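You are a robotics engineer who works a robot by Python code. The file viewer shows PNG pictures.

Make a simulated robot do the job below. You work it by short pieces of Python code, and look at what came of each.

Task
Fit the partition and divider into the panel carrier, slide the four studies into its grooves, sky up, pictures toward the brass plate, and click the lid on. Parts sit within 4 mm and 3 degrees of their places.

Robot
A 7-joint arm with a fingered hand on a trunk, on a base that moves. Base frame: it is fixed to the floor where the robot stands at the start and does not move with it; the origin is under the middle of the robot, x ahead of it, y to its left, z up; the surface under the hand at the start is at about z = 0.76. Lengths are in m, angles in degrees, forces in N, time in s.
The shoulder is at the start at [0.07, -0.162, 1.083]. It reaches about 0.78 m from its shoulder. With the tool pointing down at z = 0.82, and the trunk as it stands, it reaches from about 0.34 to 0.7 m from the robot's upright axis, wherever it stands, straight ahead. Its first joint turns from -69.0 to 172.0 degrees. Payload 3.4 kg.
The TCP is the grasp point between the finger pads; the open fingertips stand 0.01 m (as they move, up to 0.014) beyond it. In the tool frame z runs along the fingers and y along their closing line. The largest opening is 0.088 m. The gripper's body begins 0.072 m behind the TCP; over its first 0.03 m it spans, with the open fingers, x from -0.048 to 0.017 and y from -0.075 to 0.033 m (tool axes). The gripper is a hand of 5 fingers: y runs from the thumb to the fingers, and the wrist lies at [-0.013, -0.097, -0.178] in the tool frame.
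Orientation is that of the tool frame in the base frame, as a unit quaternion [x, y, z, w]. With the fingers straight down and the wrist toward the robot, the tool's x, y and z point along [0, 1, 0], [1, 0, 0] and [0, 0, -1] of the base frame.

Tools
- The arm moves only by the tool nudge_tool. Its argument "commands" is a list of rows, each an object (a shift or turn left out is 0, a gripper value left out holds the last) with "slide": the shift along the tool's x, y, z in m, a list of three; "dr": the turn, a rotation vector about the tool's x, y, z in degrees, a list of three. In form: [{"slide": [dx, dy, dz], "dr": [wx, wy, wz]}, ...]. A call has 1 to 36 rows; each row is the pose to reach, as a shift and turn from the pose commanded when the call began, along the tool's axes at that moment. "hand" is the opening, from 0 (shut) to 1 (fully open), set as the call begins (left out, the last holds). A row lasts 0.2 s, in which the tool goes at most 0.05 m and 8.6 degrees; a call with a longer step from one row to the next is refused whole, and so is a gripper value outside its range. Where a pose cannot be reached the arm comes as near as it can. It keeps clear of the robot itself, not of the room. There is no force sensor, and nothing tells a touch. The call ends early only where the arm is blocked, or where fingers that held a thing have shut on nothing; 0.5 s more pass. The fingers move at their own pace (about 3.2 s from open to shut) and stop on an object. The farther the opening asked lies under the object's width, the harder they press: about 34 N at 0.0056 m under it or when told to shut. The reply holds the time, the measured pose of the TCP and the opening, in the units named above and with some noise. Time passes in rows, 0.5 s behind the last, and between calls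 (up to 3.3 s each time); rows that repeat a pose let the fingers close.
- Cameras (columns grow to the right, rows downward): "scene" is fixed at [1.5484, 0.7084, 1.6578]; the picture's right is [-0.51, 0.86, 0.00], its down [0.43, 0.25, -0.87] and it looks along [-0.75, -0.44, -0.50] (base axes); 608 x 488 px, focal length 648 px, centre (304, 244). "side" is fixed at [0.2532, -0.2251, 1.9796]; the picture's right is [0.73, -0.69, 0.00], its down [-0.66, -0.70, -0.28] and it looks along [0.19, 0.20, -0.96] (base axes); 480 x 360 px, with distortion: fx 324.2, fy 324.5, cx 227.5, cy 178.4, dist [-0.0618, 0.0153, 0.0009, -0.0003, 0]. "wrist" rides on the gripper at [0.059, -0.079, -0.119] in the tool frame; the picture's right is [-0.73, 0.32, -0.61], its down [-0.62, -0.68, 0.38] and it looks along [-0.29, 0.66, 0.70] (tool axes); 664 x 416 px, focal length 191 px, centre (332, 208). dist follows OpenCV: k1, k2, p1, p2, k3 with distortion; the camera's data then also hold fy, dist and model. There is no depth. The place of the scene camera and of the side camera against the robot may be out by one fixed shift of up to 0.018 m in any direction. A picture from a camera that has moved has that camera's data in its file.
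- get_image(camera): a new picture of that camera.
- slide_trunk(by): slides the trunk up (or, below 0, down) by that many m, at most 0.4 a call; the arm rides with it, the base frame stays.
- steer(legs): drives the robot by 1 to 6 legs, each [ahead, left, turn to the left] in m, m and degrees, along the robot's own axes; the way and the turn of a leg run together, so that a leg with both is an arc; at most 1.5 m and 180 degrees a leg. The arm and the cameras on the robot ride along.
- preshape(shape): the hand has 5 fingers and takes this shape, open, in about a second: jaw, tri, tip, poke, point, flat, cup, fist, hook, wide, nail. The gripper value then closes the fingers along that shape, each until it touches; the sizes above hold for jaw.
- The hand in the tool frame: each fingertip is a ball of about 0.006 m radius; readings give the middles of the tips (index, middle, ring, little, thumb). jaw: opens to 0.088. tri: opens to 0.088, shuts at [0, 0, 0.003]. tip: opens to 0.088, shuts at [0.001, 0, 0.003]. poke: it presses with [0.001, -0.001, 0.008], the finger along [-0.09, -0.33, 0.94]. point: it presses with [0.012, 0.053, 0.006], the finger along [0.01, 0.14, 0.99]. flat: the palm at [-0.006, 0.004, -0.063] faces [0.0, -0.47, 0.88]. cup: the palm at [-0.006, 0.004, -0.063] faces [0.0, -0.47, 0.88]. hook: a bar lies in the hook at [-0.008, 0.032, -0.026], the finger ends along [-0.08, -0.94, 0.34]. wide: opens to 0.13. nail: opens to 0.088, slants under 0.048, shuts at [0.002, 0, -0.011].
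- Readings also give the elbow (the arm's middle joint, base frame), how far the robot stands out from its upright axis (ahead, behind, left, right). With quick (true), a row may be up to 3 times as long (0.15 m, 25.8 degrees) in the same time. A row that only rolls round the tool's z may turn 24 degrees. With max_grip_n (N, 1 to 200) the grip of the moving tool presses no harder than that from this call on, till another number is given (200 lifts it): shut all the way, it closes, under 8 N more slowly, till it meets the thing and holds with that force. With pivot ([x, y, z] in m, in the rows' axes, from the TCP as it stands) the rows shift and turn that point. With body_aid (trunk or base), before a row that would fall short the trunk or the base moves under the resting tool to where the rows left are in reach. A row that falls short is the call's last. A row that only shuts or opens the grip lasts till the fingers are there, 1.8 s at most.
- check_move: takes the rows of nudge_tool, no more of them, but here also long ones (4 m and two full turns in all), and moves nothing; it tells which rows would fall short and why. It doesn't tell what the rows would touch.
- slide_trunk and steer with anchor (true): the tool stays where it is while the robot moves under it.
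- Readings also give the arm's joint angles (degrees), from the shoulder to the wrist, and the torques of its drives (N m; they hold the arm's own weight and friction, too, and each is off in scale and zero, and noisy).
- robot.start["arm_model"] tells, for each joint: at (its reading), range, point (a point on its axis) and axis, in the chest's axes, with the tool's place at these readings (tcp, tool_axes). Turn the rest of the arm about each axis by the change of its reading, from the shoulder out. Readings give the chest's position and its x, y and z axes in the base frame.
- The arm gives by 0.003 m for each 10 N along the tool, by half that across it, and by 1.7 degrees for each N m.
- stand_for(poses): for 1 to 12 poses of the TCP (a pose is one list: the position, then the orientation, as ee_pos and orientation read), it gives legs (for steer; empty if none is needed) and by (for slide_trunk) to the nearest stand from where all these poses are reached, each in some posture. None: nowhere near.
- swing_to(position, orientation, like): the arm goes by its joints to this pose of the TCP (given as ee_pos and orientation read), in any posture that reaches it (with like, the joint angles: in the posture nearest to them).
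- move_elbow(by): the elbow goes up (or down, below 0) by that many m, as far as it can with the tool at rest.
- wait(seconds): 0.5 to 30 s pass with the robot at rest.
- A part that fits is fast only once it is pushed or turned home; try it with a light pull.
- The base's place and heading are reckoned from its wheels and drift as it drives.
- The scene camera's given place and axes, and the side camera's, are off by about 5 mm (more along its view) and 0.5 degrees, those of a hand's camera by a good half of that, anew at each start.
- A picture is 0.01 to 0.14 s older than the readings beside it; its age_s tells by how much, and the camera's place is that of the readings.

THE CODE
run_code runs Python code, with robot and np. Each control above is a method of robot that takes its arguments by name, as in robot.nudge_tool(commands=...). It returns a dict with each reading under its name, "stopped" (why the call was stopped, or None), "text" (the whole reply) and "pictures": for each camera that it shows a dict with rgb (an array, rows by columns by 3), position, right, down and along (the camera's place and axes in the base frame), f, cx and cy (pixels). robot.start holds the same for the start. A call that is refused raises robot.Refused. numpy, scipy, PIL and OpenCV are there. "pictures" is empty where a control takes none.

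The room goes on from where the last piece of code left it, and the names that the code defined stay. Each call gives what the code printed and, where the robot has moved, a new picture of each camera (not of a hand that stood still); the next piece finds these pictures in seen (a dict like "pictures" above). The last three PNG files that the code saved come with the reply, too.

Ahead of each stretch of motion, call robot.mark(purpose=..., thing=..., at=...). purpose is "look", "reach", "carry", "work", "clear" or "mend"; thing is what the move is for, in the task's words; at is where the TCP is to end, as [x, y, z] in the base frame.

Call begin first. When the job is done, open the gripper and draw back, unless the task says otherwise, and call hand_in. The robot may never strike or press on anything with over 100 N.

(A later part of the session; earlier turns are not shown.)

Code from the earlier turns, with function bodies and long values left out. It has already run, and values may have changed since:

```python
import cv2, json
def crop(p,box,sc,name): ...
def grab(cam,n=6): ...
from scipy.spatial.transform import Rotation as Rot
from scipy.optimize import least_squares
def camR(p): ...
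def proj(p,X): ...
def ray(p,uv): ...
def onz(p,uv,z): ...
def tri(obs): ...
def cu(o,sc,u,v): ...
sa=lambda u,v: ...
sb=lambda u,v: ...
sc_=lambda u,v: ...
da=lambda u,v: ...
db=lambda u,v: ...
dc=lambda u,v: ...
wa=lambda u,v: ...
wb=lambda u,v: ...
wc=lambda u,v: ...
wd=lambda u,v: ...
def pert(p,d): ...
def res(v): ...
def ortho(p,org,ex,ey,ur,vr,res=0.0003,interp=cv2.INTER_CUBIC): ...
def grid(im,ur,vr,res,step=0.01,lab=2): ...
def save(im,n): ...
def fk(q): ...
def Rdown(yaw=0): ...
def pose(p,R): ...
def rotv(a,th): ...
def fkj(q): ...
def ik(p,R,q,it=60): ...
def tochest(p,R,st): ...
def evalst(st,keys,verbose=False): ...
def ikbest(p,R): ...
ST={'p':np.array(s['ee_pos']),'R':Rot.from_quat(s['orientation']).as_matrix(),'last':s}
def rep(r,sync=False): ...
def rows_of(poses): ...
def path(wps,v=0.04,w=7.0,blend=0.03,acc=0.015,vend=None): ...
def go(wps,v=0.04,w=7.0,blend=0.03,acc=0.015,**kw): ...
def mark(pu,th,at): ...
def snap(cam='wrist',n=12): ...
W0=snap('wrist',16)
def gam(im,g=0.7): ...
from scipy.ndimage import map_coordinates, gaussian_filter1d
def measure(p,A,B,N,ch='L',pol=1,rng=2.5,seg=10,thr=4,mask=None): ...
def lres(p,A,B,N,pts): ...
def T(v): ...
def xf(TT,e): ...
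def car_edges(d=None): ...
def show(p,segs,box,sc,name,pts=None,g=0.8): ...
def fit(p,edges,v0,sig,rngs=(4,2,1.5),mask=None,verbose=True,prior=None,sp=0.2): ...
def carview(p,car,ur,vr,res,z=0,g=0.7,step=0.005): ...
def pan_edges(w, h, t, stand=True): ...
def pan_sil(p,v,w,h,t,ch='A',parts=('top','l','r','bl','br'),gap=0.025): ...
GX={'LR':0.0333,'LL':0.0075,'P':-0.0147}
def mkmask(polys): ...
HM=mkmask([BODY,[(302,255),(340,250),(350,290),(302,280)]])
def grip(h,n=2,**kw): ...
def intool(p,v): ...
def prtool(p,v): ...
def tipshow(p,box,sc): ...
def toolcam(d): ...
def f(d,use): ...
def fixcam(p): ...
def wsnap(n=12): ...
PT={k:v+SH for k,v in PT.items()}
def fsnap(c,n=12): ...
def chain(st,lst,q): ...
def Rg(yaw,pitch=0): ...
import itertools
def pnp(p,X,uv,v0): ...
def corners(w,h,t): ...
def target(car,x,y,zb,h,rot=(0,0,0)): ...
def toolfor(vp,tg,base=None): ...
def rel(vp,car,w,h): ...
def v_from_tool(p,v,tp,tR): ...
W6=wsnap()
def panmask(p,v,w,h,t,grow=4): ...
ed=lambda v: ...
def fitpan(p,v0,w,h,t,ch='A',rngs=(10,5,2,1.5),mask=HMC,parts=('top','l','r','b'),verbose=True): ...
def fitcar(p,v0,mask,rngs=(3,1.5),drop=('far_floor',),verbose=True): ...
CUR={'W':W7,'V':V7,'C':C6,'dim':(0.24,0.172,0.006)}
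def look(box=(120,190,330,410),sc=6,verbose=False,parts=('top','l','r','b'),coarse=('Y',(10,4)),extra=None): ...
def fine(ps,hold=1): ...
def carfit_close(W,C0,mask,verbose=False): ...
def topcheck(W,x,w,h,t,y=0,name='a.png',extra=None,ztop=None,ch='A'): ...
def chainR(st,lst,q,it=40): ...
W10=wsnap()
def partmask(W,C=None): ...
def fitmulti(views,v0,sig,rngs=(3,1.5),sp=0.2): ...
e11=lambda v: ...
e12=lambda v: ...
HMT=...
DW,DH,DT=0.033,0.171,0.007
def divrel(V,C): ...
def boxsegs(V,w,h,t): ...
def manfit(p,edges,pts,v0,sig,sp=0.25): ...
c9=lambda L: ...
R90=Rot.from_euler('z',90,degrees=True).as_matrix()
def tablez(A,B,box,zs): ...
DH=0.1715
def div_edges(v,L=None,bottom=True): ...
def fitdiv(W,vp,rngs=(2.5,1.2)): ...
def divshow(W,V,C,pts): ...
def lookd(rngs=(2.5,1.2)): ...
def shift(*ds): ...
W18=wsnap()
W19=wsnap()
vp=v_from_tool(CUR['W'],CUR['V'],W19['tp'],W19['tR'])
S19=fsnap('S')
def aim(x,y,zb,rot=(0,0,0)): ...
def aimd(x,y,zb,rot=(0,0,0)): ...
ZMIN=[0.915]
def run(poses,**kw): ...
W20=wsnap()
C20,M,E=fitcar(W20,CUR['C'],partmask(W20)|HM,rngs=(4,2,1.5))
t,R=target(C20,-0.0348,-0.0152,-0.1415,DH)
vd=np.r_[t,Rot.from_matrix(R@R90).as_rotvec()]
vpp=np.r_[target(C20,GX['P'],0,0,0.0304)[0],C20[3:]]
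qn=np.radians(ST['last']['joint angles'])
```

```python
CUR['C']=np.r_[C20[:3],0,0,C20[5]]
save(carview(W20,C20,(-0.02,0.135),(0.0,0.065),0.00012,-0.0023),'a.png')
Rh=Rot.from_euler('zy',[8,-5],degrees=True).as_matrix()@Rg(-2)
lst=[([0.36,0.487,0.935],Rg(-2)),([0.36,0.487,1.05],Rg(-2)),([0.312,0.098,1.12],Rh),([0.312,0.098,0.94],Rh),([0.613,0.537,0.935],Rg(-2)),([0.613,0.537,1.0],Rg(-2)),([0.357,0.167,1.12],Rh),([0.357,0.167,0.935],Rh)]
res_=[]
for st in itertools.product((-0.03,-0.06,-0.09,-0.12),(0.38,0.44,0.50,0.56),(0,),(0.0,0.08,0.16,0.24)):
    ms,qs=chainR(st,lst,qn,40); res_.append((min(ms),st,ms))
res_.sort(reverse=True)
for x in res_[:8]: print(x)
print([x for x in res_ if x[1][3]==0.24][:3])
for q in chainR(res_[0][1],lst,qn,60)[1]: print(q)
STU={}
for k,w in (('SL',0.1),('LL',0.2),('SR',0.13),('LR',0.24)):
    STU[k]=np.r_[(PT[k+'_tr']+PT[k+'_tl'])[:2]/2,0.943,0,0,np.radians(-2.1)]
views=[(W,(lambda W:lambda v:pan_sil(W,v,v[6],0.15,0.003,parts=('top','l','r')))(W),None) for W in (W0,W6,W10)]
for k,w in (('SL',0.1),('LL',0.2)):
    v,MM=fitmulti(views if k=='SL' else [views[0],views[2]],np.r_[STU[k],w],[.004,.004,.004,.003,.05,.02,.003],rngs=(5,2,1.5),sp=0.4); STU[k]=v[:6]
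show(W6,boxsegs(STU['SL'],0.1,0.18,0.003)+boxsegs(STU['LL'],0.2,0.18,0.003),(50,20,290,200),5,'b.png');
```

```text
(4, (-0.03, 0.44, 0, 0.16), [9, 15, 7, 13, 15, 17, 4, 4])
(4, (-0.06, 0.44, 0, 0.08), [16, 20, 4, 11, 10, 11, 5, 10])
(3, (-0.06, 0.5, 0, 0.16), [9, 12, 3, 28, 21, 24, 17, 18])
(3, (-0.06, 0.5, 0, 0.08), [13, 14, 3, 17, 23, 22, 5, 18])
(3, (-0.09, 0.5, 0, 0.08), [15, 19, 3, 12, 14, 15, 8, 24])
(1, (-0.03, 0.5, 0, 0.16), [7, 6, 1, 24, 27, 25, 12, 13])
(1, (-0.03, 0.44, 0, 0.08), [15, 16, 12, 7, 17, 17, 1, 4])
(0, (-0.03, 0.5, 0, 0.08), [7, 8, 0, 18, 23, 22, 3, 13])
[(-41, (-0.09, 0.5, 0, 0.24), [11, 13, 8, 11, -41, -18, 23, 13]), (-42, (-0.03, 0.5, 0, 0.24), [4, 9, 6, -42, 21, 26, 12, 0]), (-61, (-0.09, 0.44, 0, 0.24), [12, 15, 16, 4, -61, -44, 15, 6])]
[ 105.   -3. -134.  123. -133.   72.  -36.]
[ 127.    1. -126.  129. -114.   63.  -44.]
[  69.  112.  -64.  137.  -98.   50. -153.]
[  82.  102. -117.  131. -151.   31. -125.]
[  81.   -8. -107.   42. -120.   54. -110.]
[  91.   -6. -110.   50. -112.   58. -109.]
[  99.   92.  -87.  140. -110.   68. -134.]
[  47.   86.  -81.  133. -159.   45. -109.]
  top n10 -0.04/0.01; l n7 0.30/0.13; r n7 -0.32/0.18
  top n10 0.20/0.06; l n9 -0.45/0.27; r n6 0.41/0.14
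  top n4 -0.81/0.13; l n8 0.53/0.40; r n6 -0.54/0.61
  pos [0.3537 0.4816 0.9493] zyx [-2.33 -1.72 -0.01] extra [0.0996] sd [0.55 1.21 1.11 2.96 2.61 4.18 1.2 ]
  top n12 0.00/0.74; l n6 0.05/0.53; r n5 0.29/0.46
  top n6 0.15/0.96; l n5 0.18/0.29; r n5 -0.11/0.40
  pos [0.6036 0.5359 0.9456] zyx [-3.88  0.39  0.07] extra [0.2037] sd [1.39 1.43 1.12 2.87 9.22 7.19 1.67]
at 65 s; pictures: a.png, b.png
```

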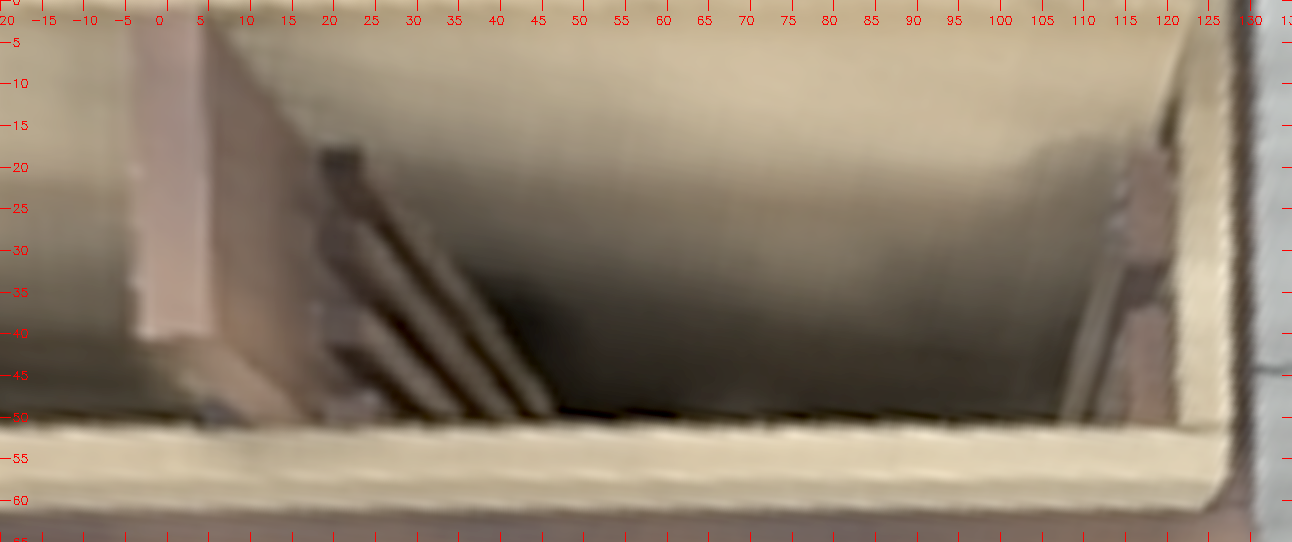

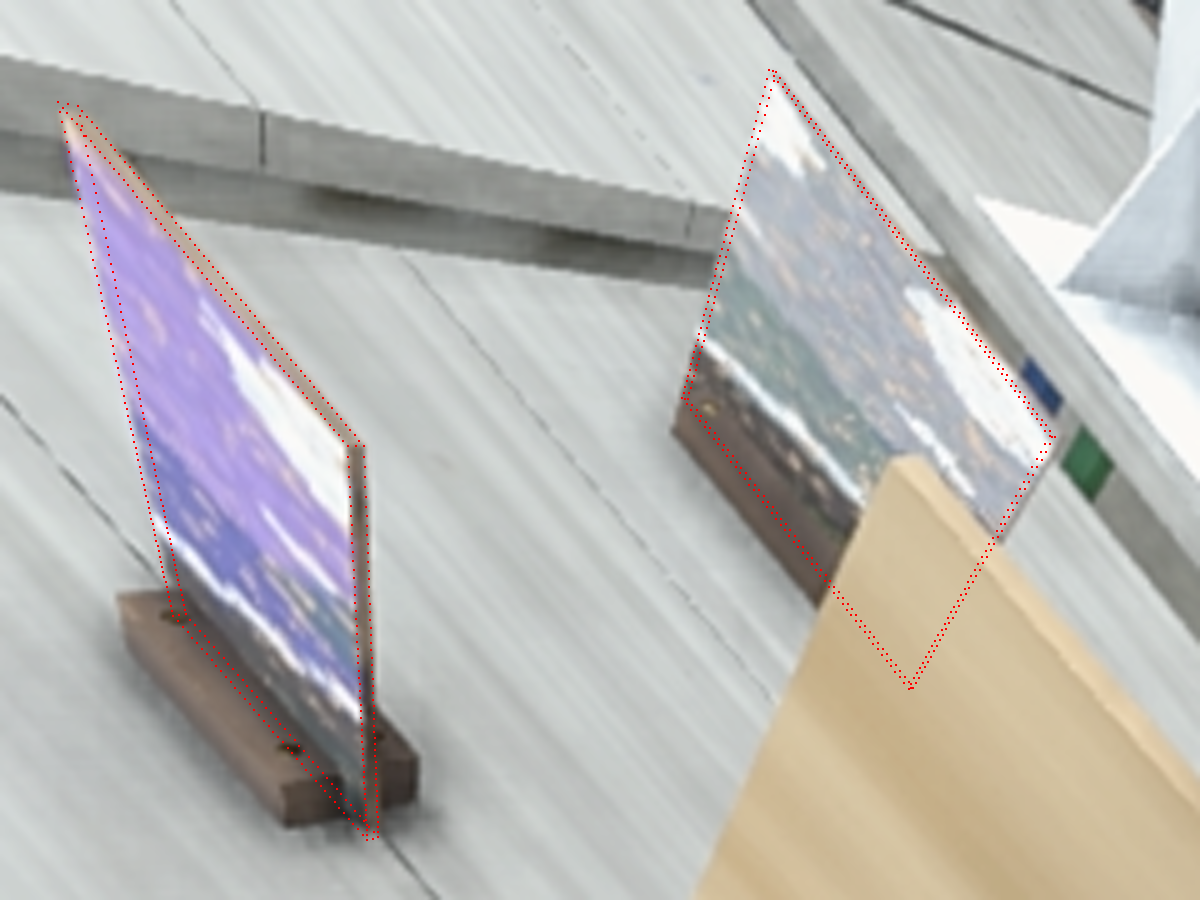

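```python
mark('reach','violet study',[0.358,0.483,0.94])
r=rep(robot.steer(legs=[[-0.05,0.42,0]]),sync=True)
r=rep(robot.preshape(shape='jaw'))
pl=path([([0.357,0.484,0.98],Rg(-2.1))],v=0.03,w=6)
cm=robot.check_move(commands=rows_of(pl)); print(cm['text'][:200])
if 'every row' in cm['text']:
    r=run(pl,hand=0.35); W21=wsnap()
    show(W21,boxsegs(STU['SL'],0.1,0.18,0.003),(180,170,400,350),5,'a.png')
```

```text
t 68.0 stop None pos [0.2866 0.5161 0.9984] err [-48.4 416.1  -1.6] rerr [-0.04  0.51 -0.28] w 0.032
   q [65.2, 8.5, -94.2, 106.6, -146.8, 69.2, -119.8] tq [11.11, -1.54, 4.91, 2.25, -0.37, -0.32, 0.01] base [-0.1063, 0.3609, -0.3] chest [-0.106, 0.357, 1.323]
t 69.0 stop None pos [0.2865 0.5178 0.999 ] err [-0.1  1.7  0.6] rerr [0. 0. 0.] w 0.0809
   q [65.2, 8.5, -94.2, 106.6, -146.8, 69.2, -119.8] tq [10.91, -2.02, 4.89, 2.08, -0.42, -0.26, 0.03] base [-0.1063, 0.361, -0.3] chest [-0.1061, 0.3587, 1.322]
every row is in reach
fingertips at the last pose, as now bent (base frame): [[0.408, 0.488, 0.979], [0.407, 0.474, 0.978], [0.404, 0.46, 0.98], [0.399, 0.448, 0.995], [0.308, 0.487, 0.979]]
t 71.5 stop None pos [0.3578 0.4863 0.9822] err [0.8 2.3 2.2] rerr [ 0.    0.16 -0.01] w 0.0305
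   q [79.6, -1.8, -111.7, 91.6, -138.9, 79.2, -70.0] tq [12.0, -0.74, 4.66, 0.82, -0.43, 0.08, -0.01] base [-0.1063, 0.361, -0.3] chest [-0.1059, 0.359, 1.3225]
at 71 s; pictures: scene, wrist, side, a.png
```

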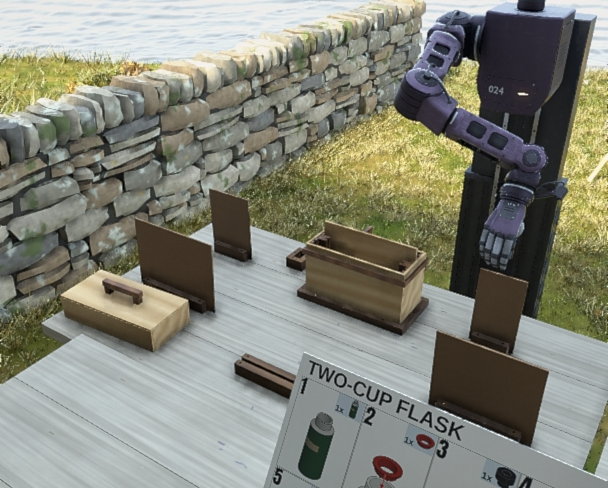

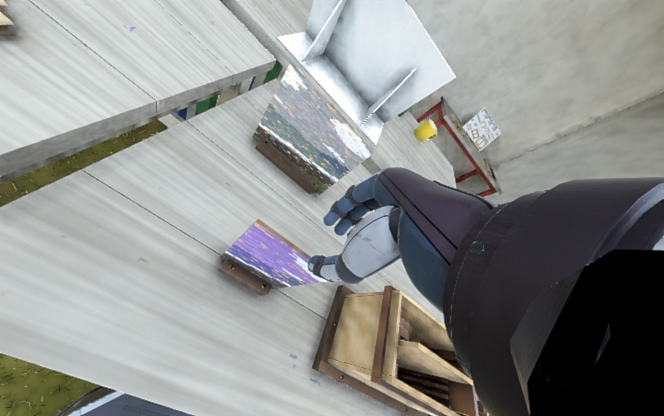

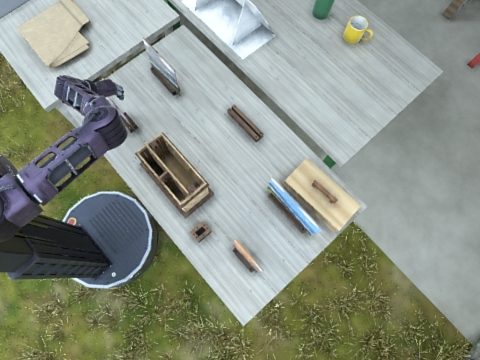

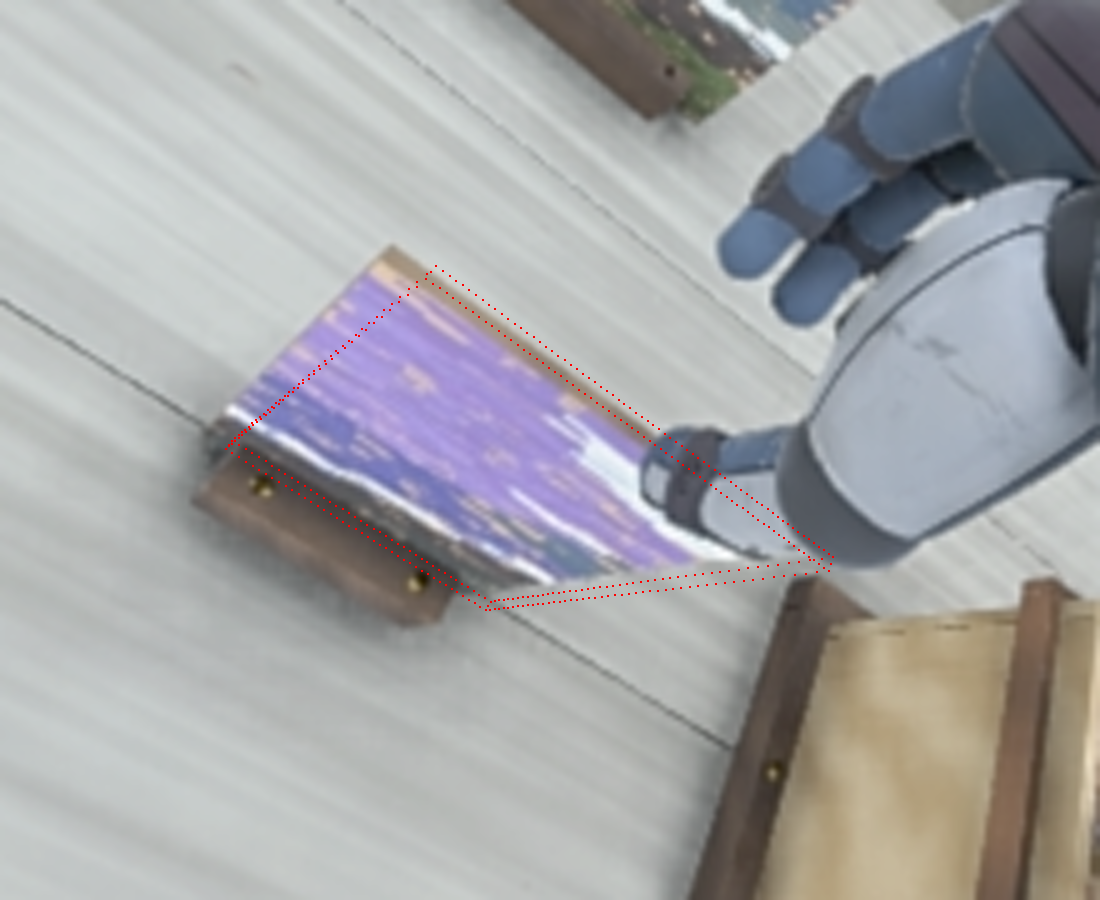

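```python
SHT=0.18; STT=0.0035
c5=lambda L,o=(180,170),sc=5:[cu(o,sc,*a) for a in L]
def stu_edges(W,w,h=0.145,parts=('top','l','r')):
    def ed(v):
        t=v[6] if len(v)>6 else STT
        e=pan_sil(W,v,w,h,t,parts=parts); e['topf']=((-t/2,-w/2+.004,0),(-t/2,w/2-.004,0),(0,0,1),'B',-1)
        return e
    return ed
ed=stu_edges(W21,0.1)
v=manfit(W21,ed,{'top':c5([(392,243),(655,440)]),'l':c5([(375,260),(228,407)]),'r':c5([(730,560),(545,585)])},np.r_[STU['SL'][:2],0.943,0,-0.03,-0.037],[.005,.01,.002,.002,.05,.01])
ed2=lambda v:dict(ed(v),top=ed(v)['top'][:3]+('B',1))
v,MM=fitmulti([(W21,ed2,HM)],np.r_[v,0.0035],[.003,.003,.003,.002,.05,.01,.001],rngs=(2,1.5)); VSL=v[:6]
print(T(v)[1]@[0,0,-0.18]+v[:3])
show(W21,boxsegs(v,0.1,0.18,v[6]),(180,170,400,350),5,'a.png',np.vstack(list(MM[0].values())))
v,MM=fitmulti([(W21,lambda v:pan_sil(W21,v,0.2,0.15,0.0035,parts=('top','l','r')),HM)],STU['LL']+[0.002,0.006,-0.002,0,0,0.02],[.005,.005,.003,.002,.05,.02],rngs=(5,2,1.5)); STU['LL']=v
show(W21,boxsegs(v,0.2,0.18,0.0035),(230,50,400,210),6,'b.png',np.vstack(list(MM[0].values())));
```

```text
man res [ 0.12 -0.14  0.04 -0.06 -0.   -0.01] z [ 0.3  0.8 -0.1 -0.1 -0.1 -1.2]
  top n6 0.01/0.06; l n5 0.00/0.08; r n3 0.04/0.09; topf n6 0.00/0.08
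  pos [0.3552 0.4899 0.9434] zyx [-2.34 -1.86  0.01] extra [0.0036] sd [0.77 0.15 1.57 1.68 7.12 4.03 0.13]
[0.3611 0.4897 0.7635]
  top n13 0.06/0.35; l n8 0.02/0.44; r n5 0.03/0.07
  pos [0.6062 0.5423 0.9439] zyx [-4.52  0.45  0.07] extra [] sd [0.71 0.27 0.35 1.67 9.83 5.92]
at 71 s; pictures: a.png, b.png
```

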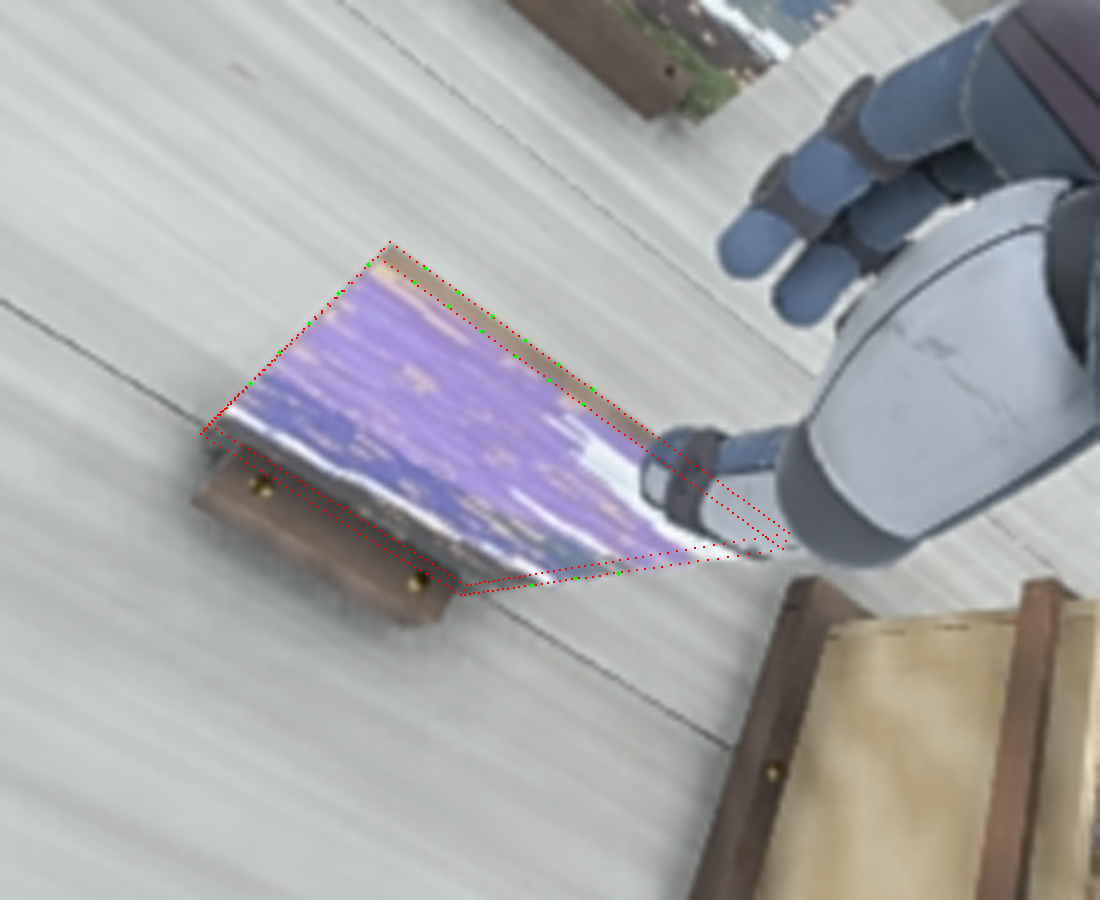

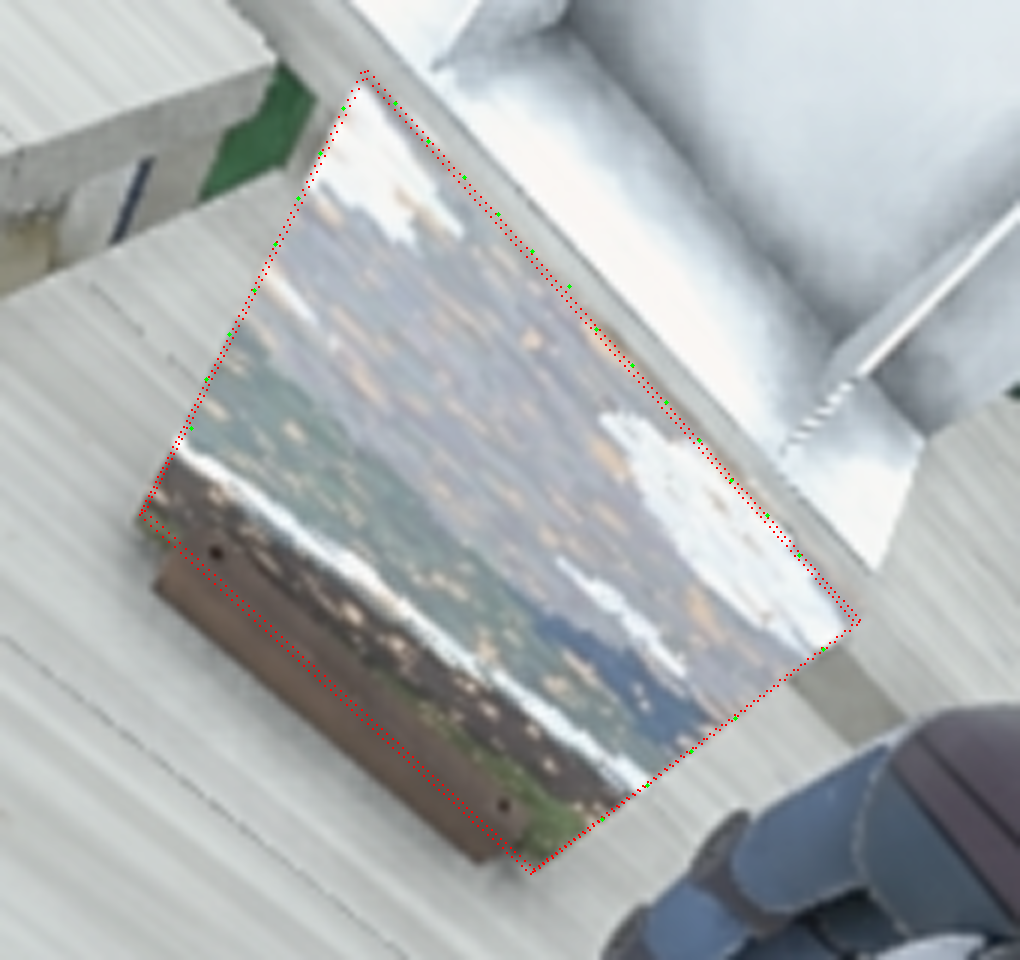

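```python
STT=0.0038
def Rp(yaw,pitch): return Rot.from_euler('ZY',[yaw,pitch],degrees=True).as_matrix()@Rdown(0)
def gochk(wps,**kw):
    pk={k:kw.pop(k) for k in ('v','w','blend','acc') if k in kw}
    pl=path(wps,**pk); cm=robot.check_move(commands=rows_of(pl))
    assert 'every row' in cm['text'], cm['text']
    return run(pl,**kw)
mark('reach','violet study',[0.360,0.491,0.935])
r=gochk([([0.3593,0.4905,0.9338],Rp(0,-5))],v=0.02,acc=0.01)
r=grip(0,1,max_grip_n=18)
W22=wsnap(); print(W22['tp'])
show(W22,boxsegs(VSL,0.1,0.18,STT),(180,150,400,330),5,'a.png');
```

```text
t 72.8 stop None pos [0.3595 0.4919 0.9349] err [0.2 1.4 1.1] rerr [-0.33 -0.02  0.23] w 0.0305
   q [67.1, -1.8, -108.4, 86.1, -155.4, 80.4, -74.5] tq [11.54, -1.9, 4.3, 1.63, -0.58, 0.16, 0.06] base [-0.1063, 0.361, -0.3] chest [-0.1061, 0.3588, 1.3218]
t 74.7 stop None pos [0.3596 0.4923 0.9347] err [0.3 1.8 0.9] rerr [-0.33 -0.02  0.23] w 0.0
   q [67.1, -1.8, -108.5, 86.0, -155.3, 80.3, -74.5] tq [11.69, -1.87, 4.13, 1.35, -0.42, 0.17, -0.01] base [-0.1063, 0.361, -0.3] chest [-0.1061, 0.3588, 1.3218]
   tips [[0.0044, 0.0007, 0.0034], [-0.009, 0.0019, 0.0027], [-0.0222, 0.0009, 0.0009], [-0.0358, 0.0007, -0.0089], [0.0002, -0.0082, 0.0016]]
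[0.359 0.492 0.935]
at 75 s; pictures: scene, wrist, side, a.png
```

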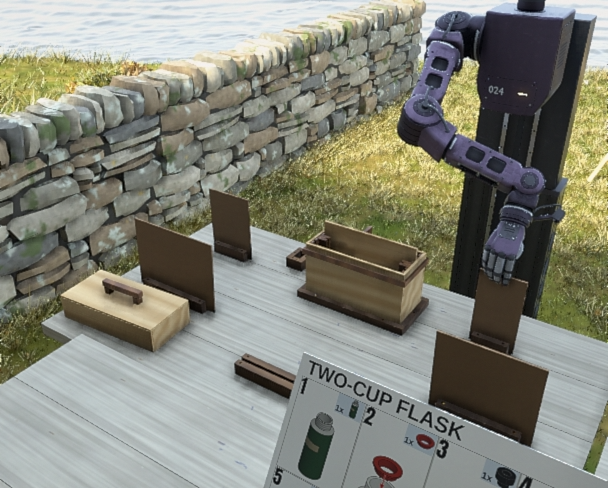

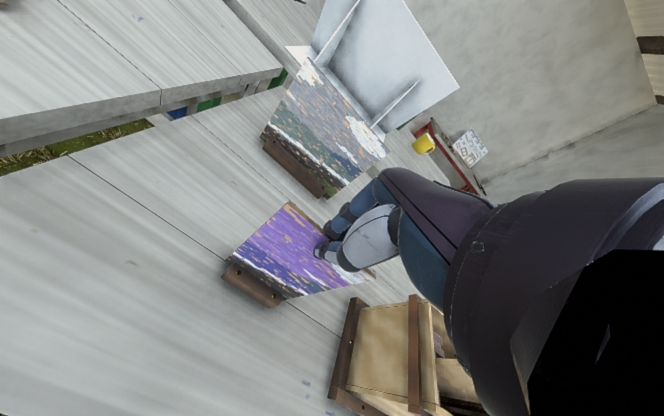

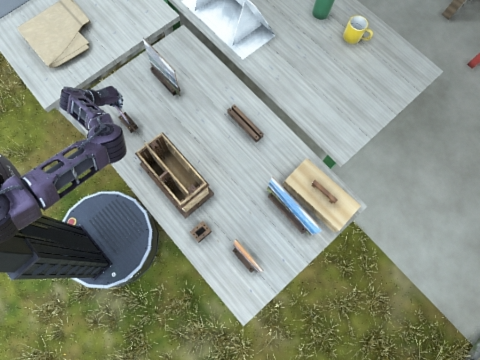

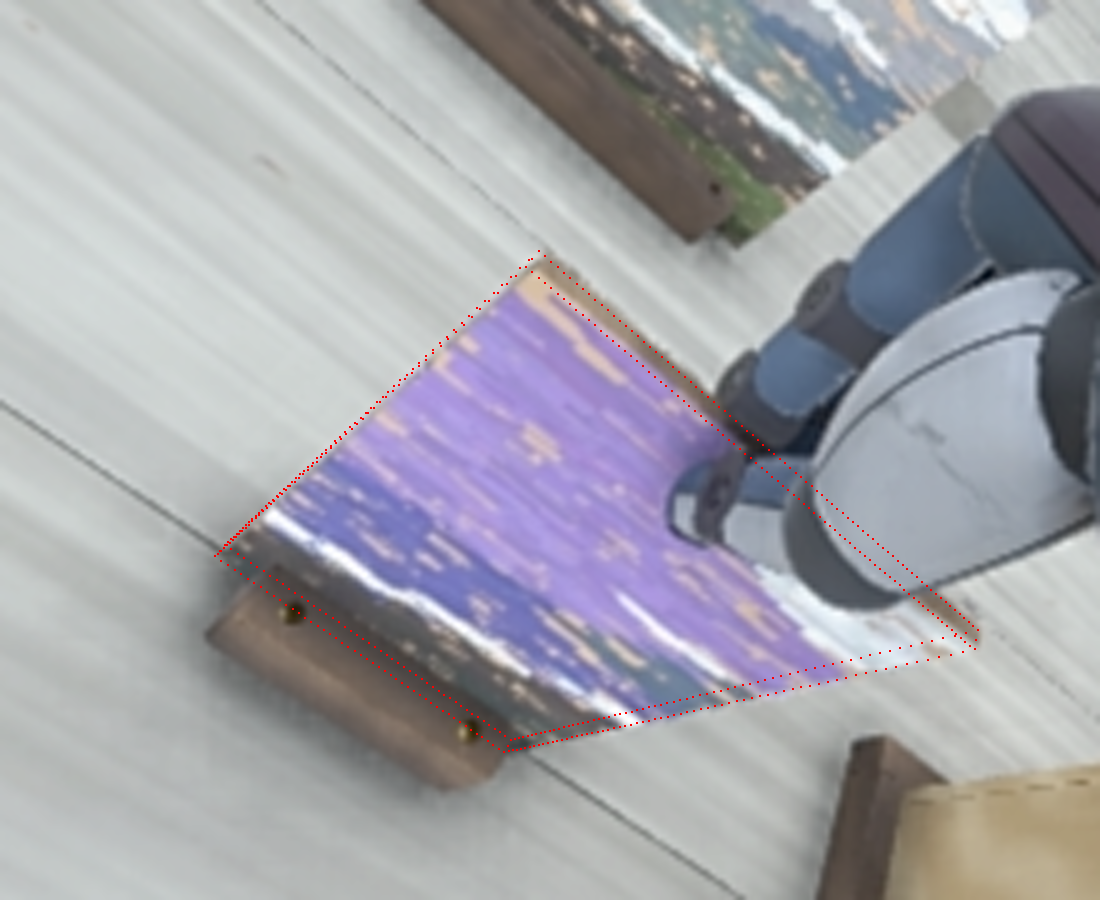

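```python
mark('carry','violet study',[0.316,0.099,0.946])
p=ST['p']
r=gochk([(p+[-0.003,0,0.09],None),([0.335,0.40,1.135],None)],v=0.035,acc=0.006,blend=0.045)
W23=wsnap(); print(r['fingertips'])
vp=v_from_tool(W22,VSL,W23['tp'],W23['tR'])
show(W23,boxsegs(vp,0.1,0.18,STT),(180,160,400,340),5,'a.png');
```

```text
t 77.7 stop None pos [0.3354 0.4008 1.1358] err [0.4 0.8 0.8] rerr [-0.25  0.06  0.23] w 0.0
   q [117.0, 9.1, -120.7, 123.4, -121.9, 72.6, -56.9] tq [11.49, 1.06, 4.03, -1.32, -0.41, 0.28, 0.0] base [-0.1063, 0.361, -0.3] chest [-0.106, 0.3584, 1.3221]
[[0.0034, 0.0004, 0.0025], [-0.0091, 0.0012, 0.0015], [-0.0234, 0.0011, -0.0003], [-0.0361, -0.0013, -0.0107], [0.0002, -0.0082, 0.0016]]
at 78 s; pictures: scene, wrist, side, a.png
```

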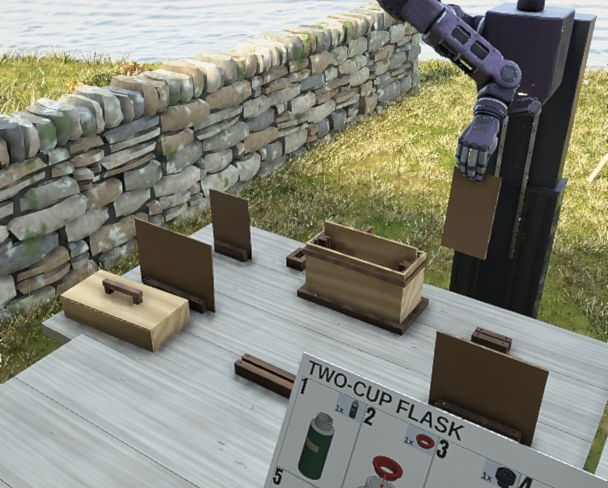

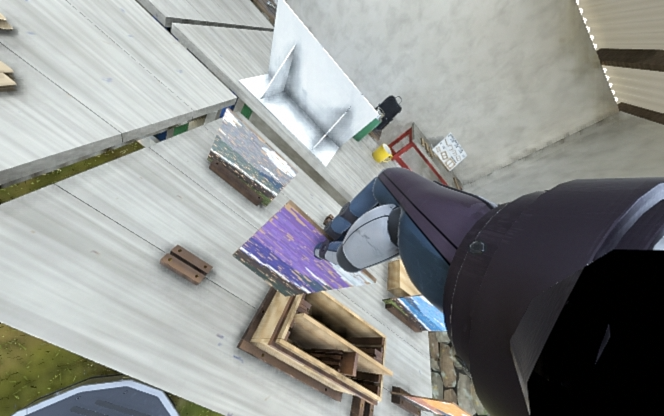

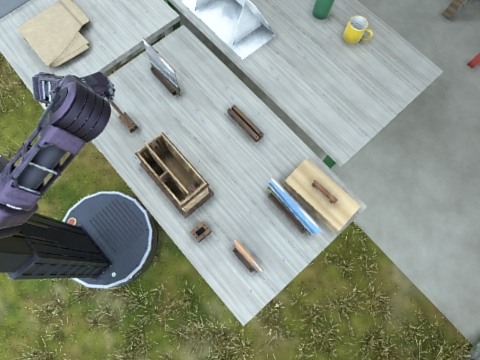

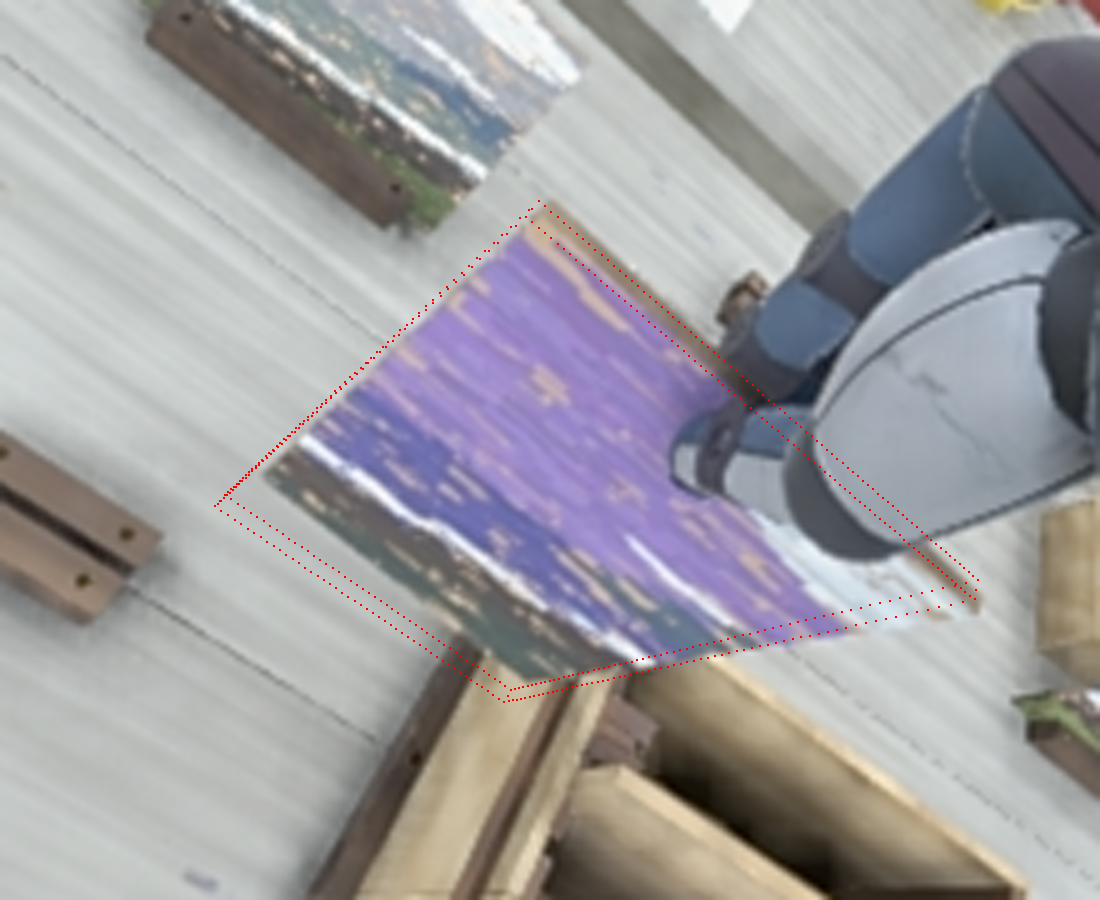

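```python
def stu_full(W,w):
    def ed(v):
        e=pan_sil(W,v,w,SHT,STT,parts=('top','l','r','b')); e['top']=e['top'][:3]+('B',1)
        e['topf']=((-STT/2,-w/2+.004,0),(-STT/2,w/2-.004,0),(0,0,1),'B',-1); return e
    return ed
def stu_ref(W,w,cs,vp,box=(180,160,400,340),sc=5):
    v=pnp(W,corners(w,SHT,STT),np.array(cs),vp)
    v,MM=fitmulti([(W,stu_full(W,w),HMT)],v,[.003,.003,.003,.03,.03,.05],rngs=(1.5,1.0))
    show(W,boxsegs(v,w,SHT,STT),box,sc,'b.png',np.vstack(list(MM[0].values()))); prtool(W,v)
    CUR.update(W=W,V=v,dim=(w,SHT,STT),ref=(W,v)); return v
def sample(W,uv):
    uv=(uv-0.5).astype(np.float64)
    if 'lg' not in W: W['lg']=np.log(cv2.GaussianBlur(W['flt'],(0,0),0.6)+25)
    return np.stack([map_coordinates(W['lg'][...,c],[uv[...,1],uv[...,0]],order=1,mode='nearest') for c in range(3)],-1)
def track(W,vp,extra=None,zmax=None):
    Wr,vr=CUR['ref']; w,h,t=CUR['dim']; tt,R=T(vr)
    uv=proj(Wr,np.array(corners(w,h,t))@R.T+tt); x0,y0=np.floor(uv.min(0)).astype(int).clip(0); x1,y1=np.ceil(uv.max(0)).astype(int)
    U,V=np.meshgrid(np.arange(x0,x1)+.5,np.arange(y0,y1)+.5)
    d=np.stack([(U-Wr['cx'])/Wr['f'],(V-Wr['cy'])/Wr['f'],np.ones_like(U)],-1)@camR(Wr)@R; c=R.T@(Wr['position']-tt)
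    X=c+d*((-t/2-c[0])/d[...,0])[...,None]
    m=((abs(X[...,1])<w/2)&(X[...,2]<0)&(X[...,2]>-(zmax or h))&(d[...,0]>0)).astype(np.uint8); m=cv2.erode(m,np.ones((4,4),np.uint8))
    m=(m>0)&(cv2.dilate(HMT,np.ones((13,13),np.uint8))[y0:y1,x0:x1]==0)
    if extra is not None:
        q=proj(W,X[m]@T(vp)[1].T+vp[:3]).astype(int); mm=m.copy(); mm[m]=extra[q[:,1].clip(0,415),q[:,0].clip(0,663)]==0; m=mm
    mf=m.astype(np.float32); Xm=X[m]; ref=sample(Wr,np.stack([U,V],-1)[m])
    def bp(vals,s0,s1):
        im=np.zeros(m.shape+(3,),np.float64); im[m]=vals
        f=lambda s:im[m] if s==0 else cv2.GaussianBlur(im,(0,0),s)[m]/cv2.GaussianBlur(mf,(0,0),s)[m][:,None]
        return f(s0)-f(s1)
    v=np.array(vp[:6]); sig=np.array([.002,.002,.002,.05,.05,.05])
    for s0,s1 in((3,10),(1.3,6),(0,3)):
        a=bp(ref,s0,s1)
        def f(z):
            vv=vp[:6]+z*sig; b=bp(sample(W,proj(W,Xm@T(vv)[1].T+vv[:3])),s0,s1)
            return np.r_[((b/b.std()-a/a.std())).ravel(),z]
        o=least_squares(f,(v-vp[:6])/sig,jac=lambda z:np.stack([(f(z+0.01*e)-f(z-0.01*e))/0.02 for e in np.eye(6)],1),loss='soft_l1',f_scale=0.5,max_nfev=15,xtol=1e-4,ftol=1e-5); v=vp[:6]+o.x*sig
    print('  track ncc',round(1-np.mean(o.fun[:-6]**2)/2,3)); return v
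V23=stu_ref(W23,0.1,c5([(533,217),(262,472),(527,682),(980,612)],(180,160)),vp)
print('lowest corner z',(np.array(corners(0.1,SHT,STT))@T(V23)[1].T+V23[:3])[:,2].min())
v=track(W22,v_from_tool(W21,VSL,W21['tp'],W21['tR']),zmax=0.13); print(v[:3],Rot.from_rotvec(v[3:]).as_euler('ZYX',degrees=True))
```

```text
pnp rms 0.48
  top n5 0.00/0.05; l n9 -0.02/0.16; r n10 -0.05/0.24; b n6 0.05/0.24; topf n6 0.02/0.09
  pos [0.3315 0.3977 1.1448] zyx [-5.38 -5.15 -0.42] extra [] sd [0.22 0.12 0.32 1.36 1.01 2.51]
  in hand (x fwd,y left,z up) mm [-2.96 -3.33  8.6 ] deg [-0.71 -0.09 -5.53]
lowest corner z 0.9649745742543506
  track ncc 0.995
[0.3562 0.489  0.9432] [-2.549  -1.65    0.0133]
at 78 s; pictures: b.png
```

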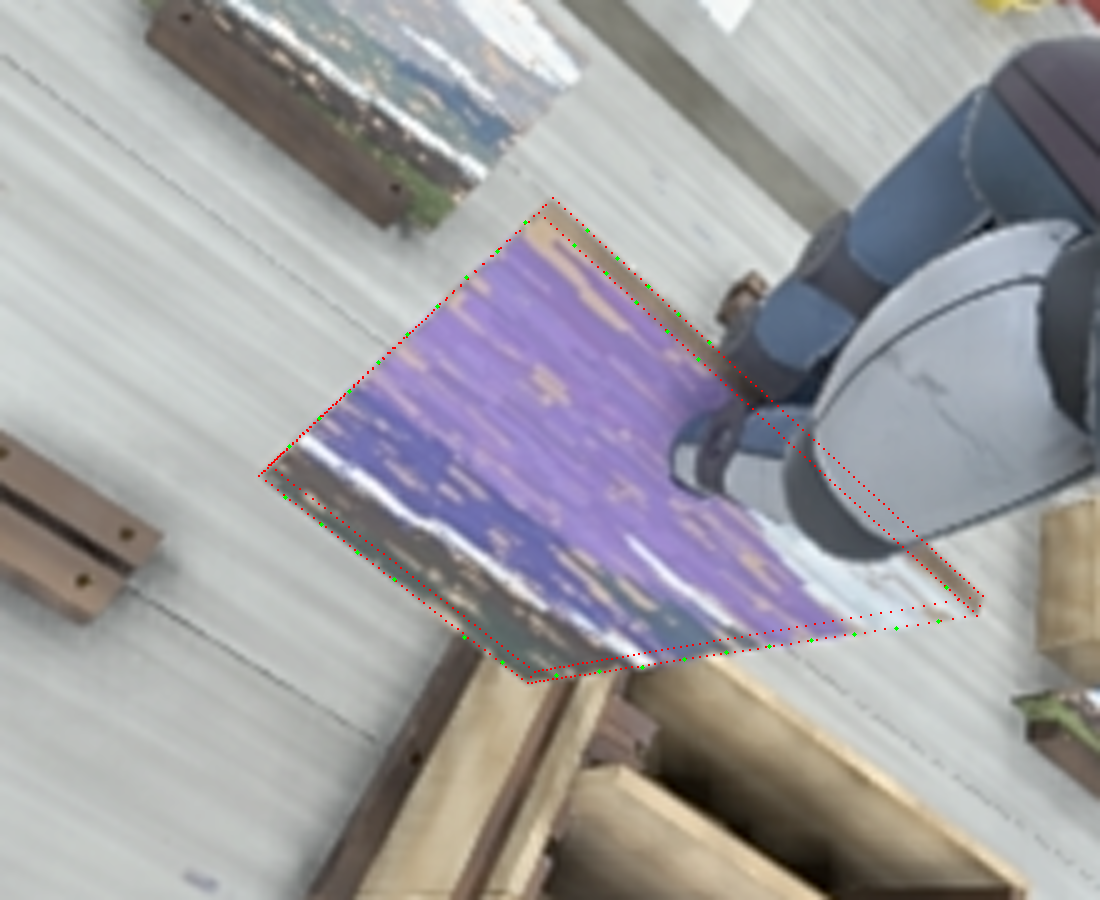

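```python
PLACED=[(GX['P'],0,0.24,0.006,0.0305),(-0.0348,-0.0152,0.007,0.033,0.0305)]
def placedmask(W,C):
    m=np.zeros((416,664),np.uint8)
    for x,y,w,t,z in PLACED: m|=panmask(W,np.r_[target(C,x,y,0,z)[0],C[3:]],w,z,t,grow=2)
    return m
def looks(gx,gy,crngs=(3,1.5),verbose=False,zmax=None):
    W=wsnap(); w,h,t=CUR['dim']; vp=v_from_tool(CUR['W'],CUR['V'],W['tp'],W['tR'])
    V=track(W,vp,zmax=zmax); prtool(W,V)
    C,M,E=fitcar(W,CUR['C'],panmask(W,V,w,h,t)|HMT|placedmask(W,CUR['C']),rngs=crngs,verbose=verbose); rel(V,C,w,h); print('  car',C[:3],np.degrees(C[3:]).round(2))
    show(W,boxsegs(V,w,h,t)+E,(90,130,400,400),4,'a.png',np.vstack(list(M.values())))
    ims=[]
    for sgn in (1,-1):
        u=-(gy+sgn*w/2); ims.append(carview(W,C,(u-0.025,u+0.025),(-gx-0.02,-gx+0.025),0.00008,-0.0023,g=0.6))
    save(np.hstack(ims),'b.png')
    CUR.update(W=W,V=V,C=np.r_[C[:3],0,0,C[5]])
r=rep(robot.steer(legs=[[-0.03,-0.30,0]]),sync=True)
YS={'SL':-0.0700,'SR':0.0549}
looks(GX['S'],YS['SL'],crngs=(7,4,2,1.5),verbose=True)
```

```text
t 80.3 stop None pos [0.3048 0.1032 1.1353] err [ -30.2 -296.8    0.3] rerr [-0.19  0.14  0.56] w 0.0
   q [117.0, 9.1, -120.7, 123.3, -122.0, 72.6, -57.0] tq [11.3, 0.8, 3.9, -1.46, -0.46, 0.25, 0.01] base [-0.141, 0.062, -0.1] chest [-0.1372, 0.0594, 1.3222]
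  track ncc 0.99
  in hand (x fwd,y left,z up) mm [-0.11 -2.98  8.62] deg [  1.17   5.91 -10.16]
  far_in n7 0.09/0.07; near_in1 n5 -0.03/0.03; near_in2 n9 -0.02/0.05; l_in n4 0.08/0.07; far_out n7 -0.09/0.08; l_out n5 -0.07/0.04
  pos [0.3494 0.1688 0.9073] rot [ 0.    0.01 -1.84] extra [] sd [0.19 0.22 0.52] [0.11 0.11 0.06] []
  in carrier mm: bl [-39.07 -15.36  57.55] br [ -52.74 -114.39   55.13] top [-43.15 -69.65 236.26] deg [ 1.46  0.98 -7.85]
  car [0.3494 0.1688 0.9073] [ 0.    0.01 -1.84]
at 80 s; pictures: scene, wrist, side, a.png, b.png
```

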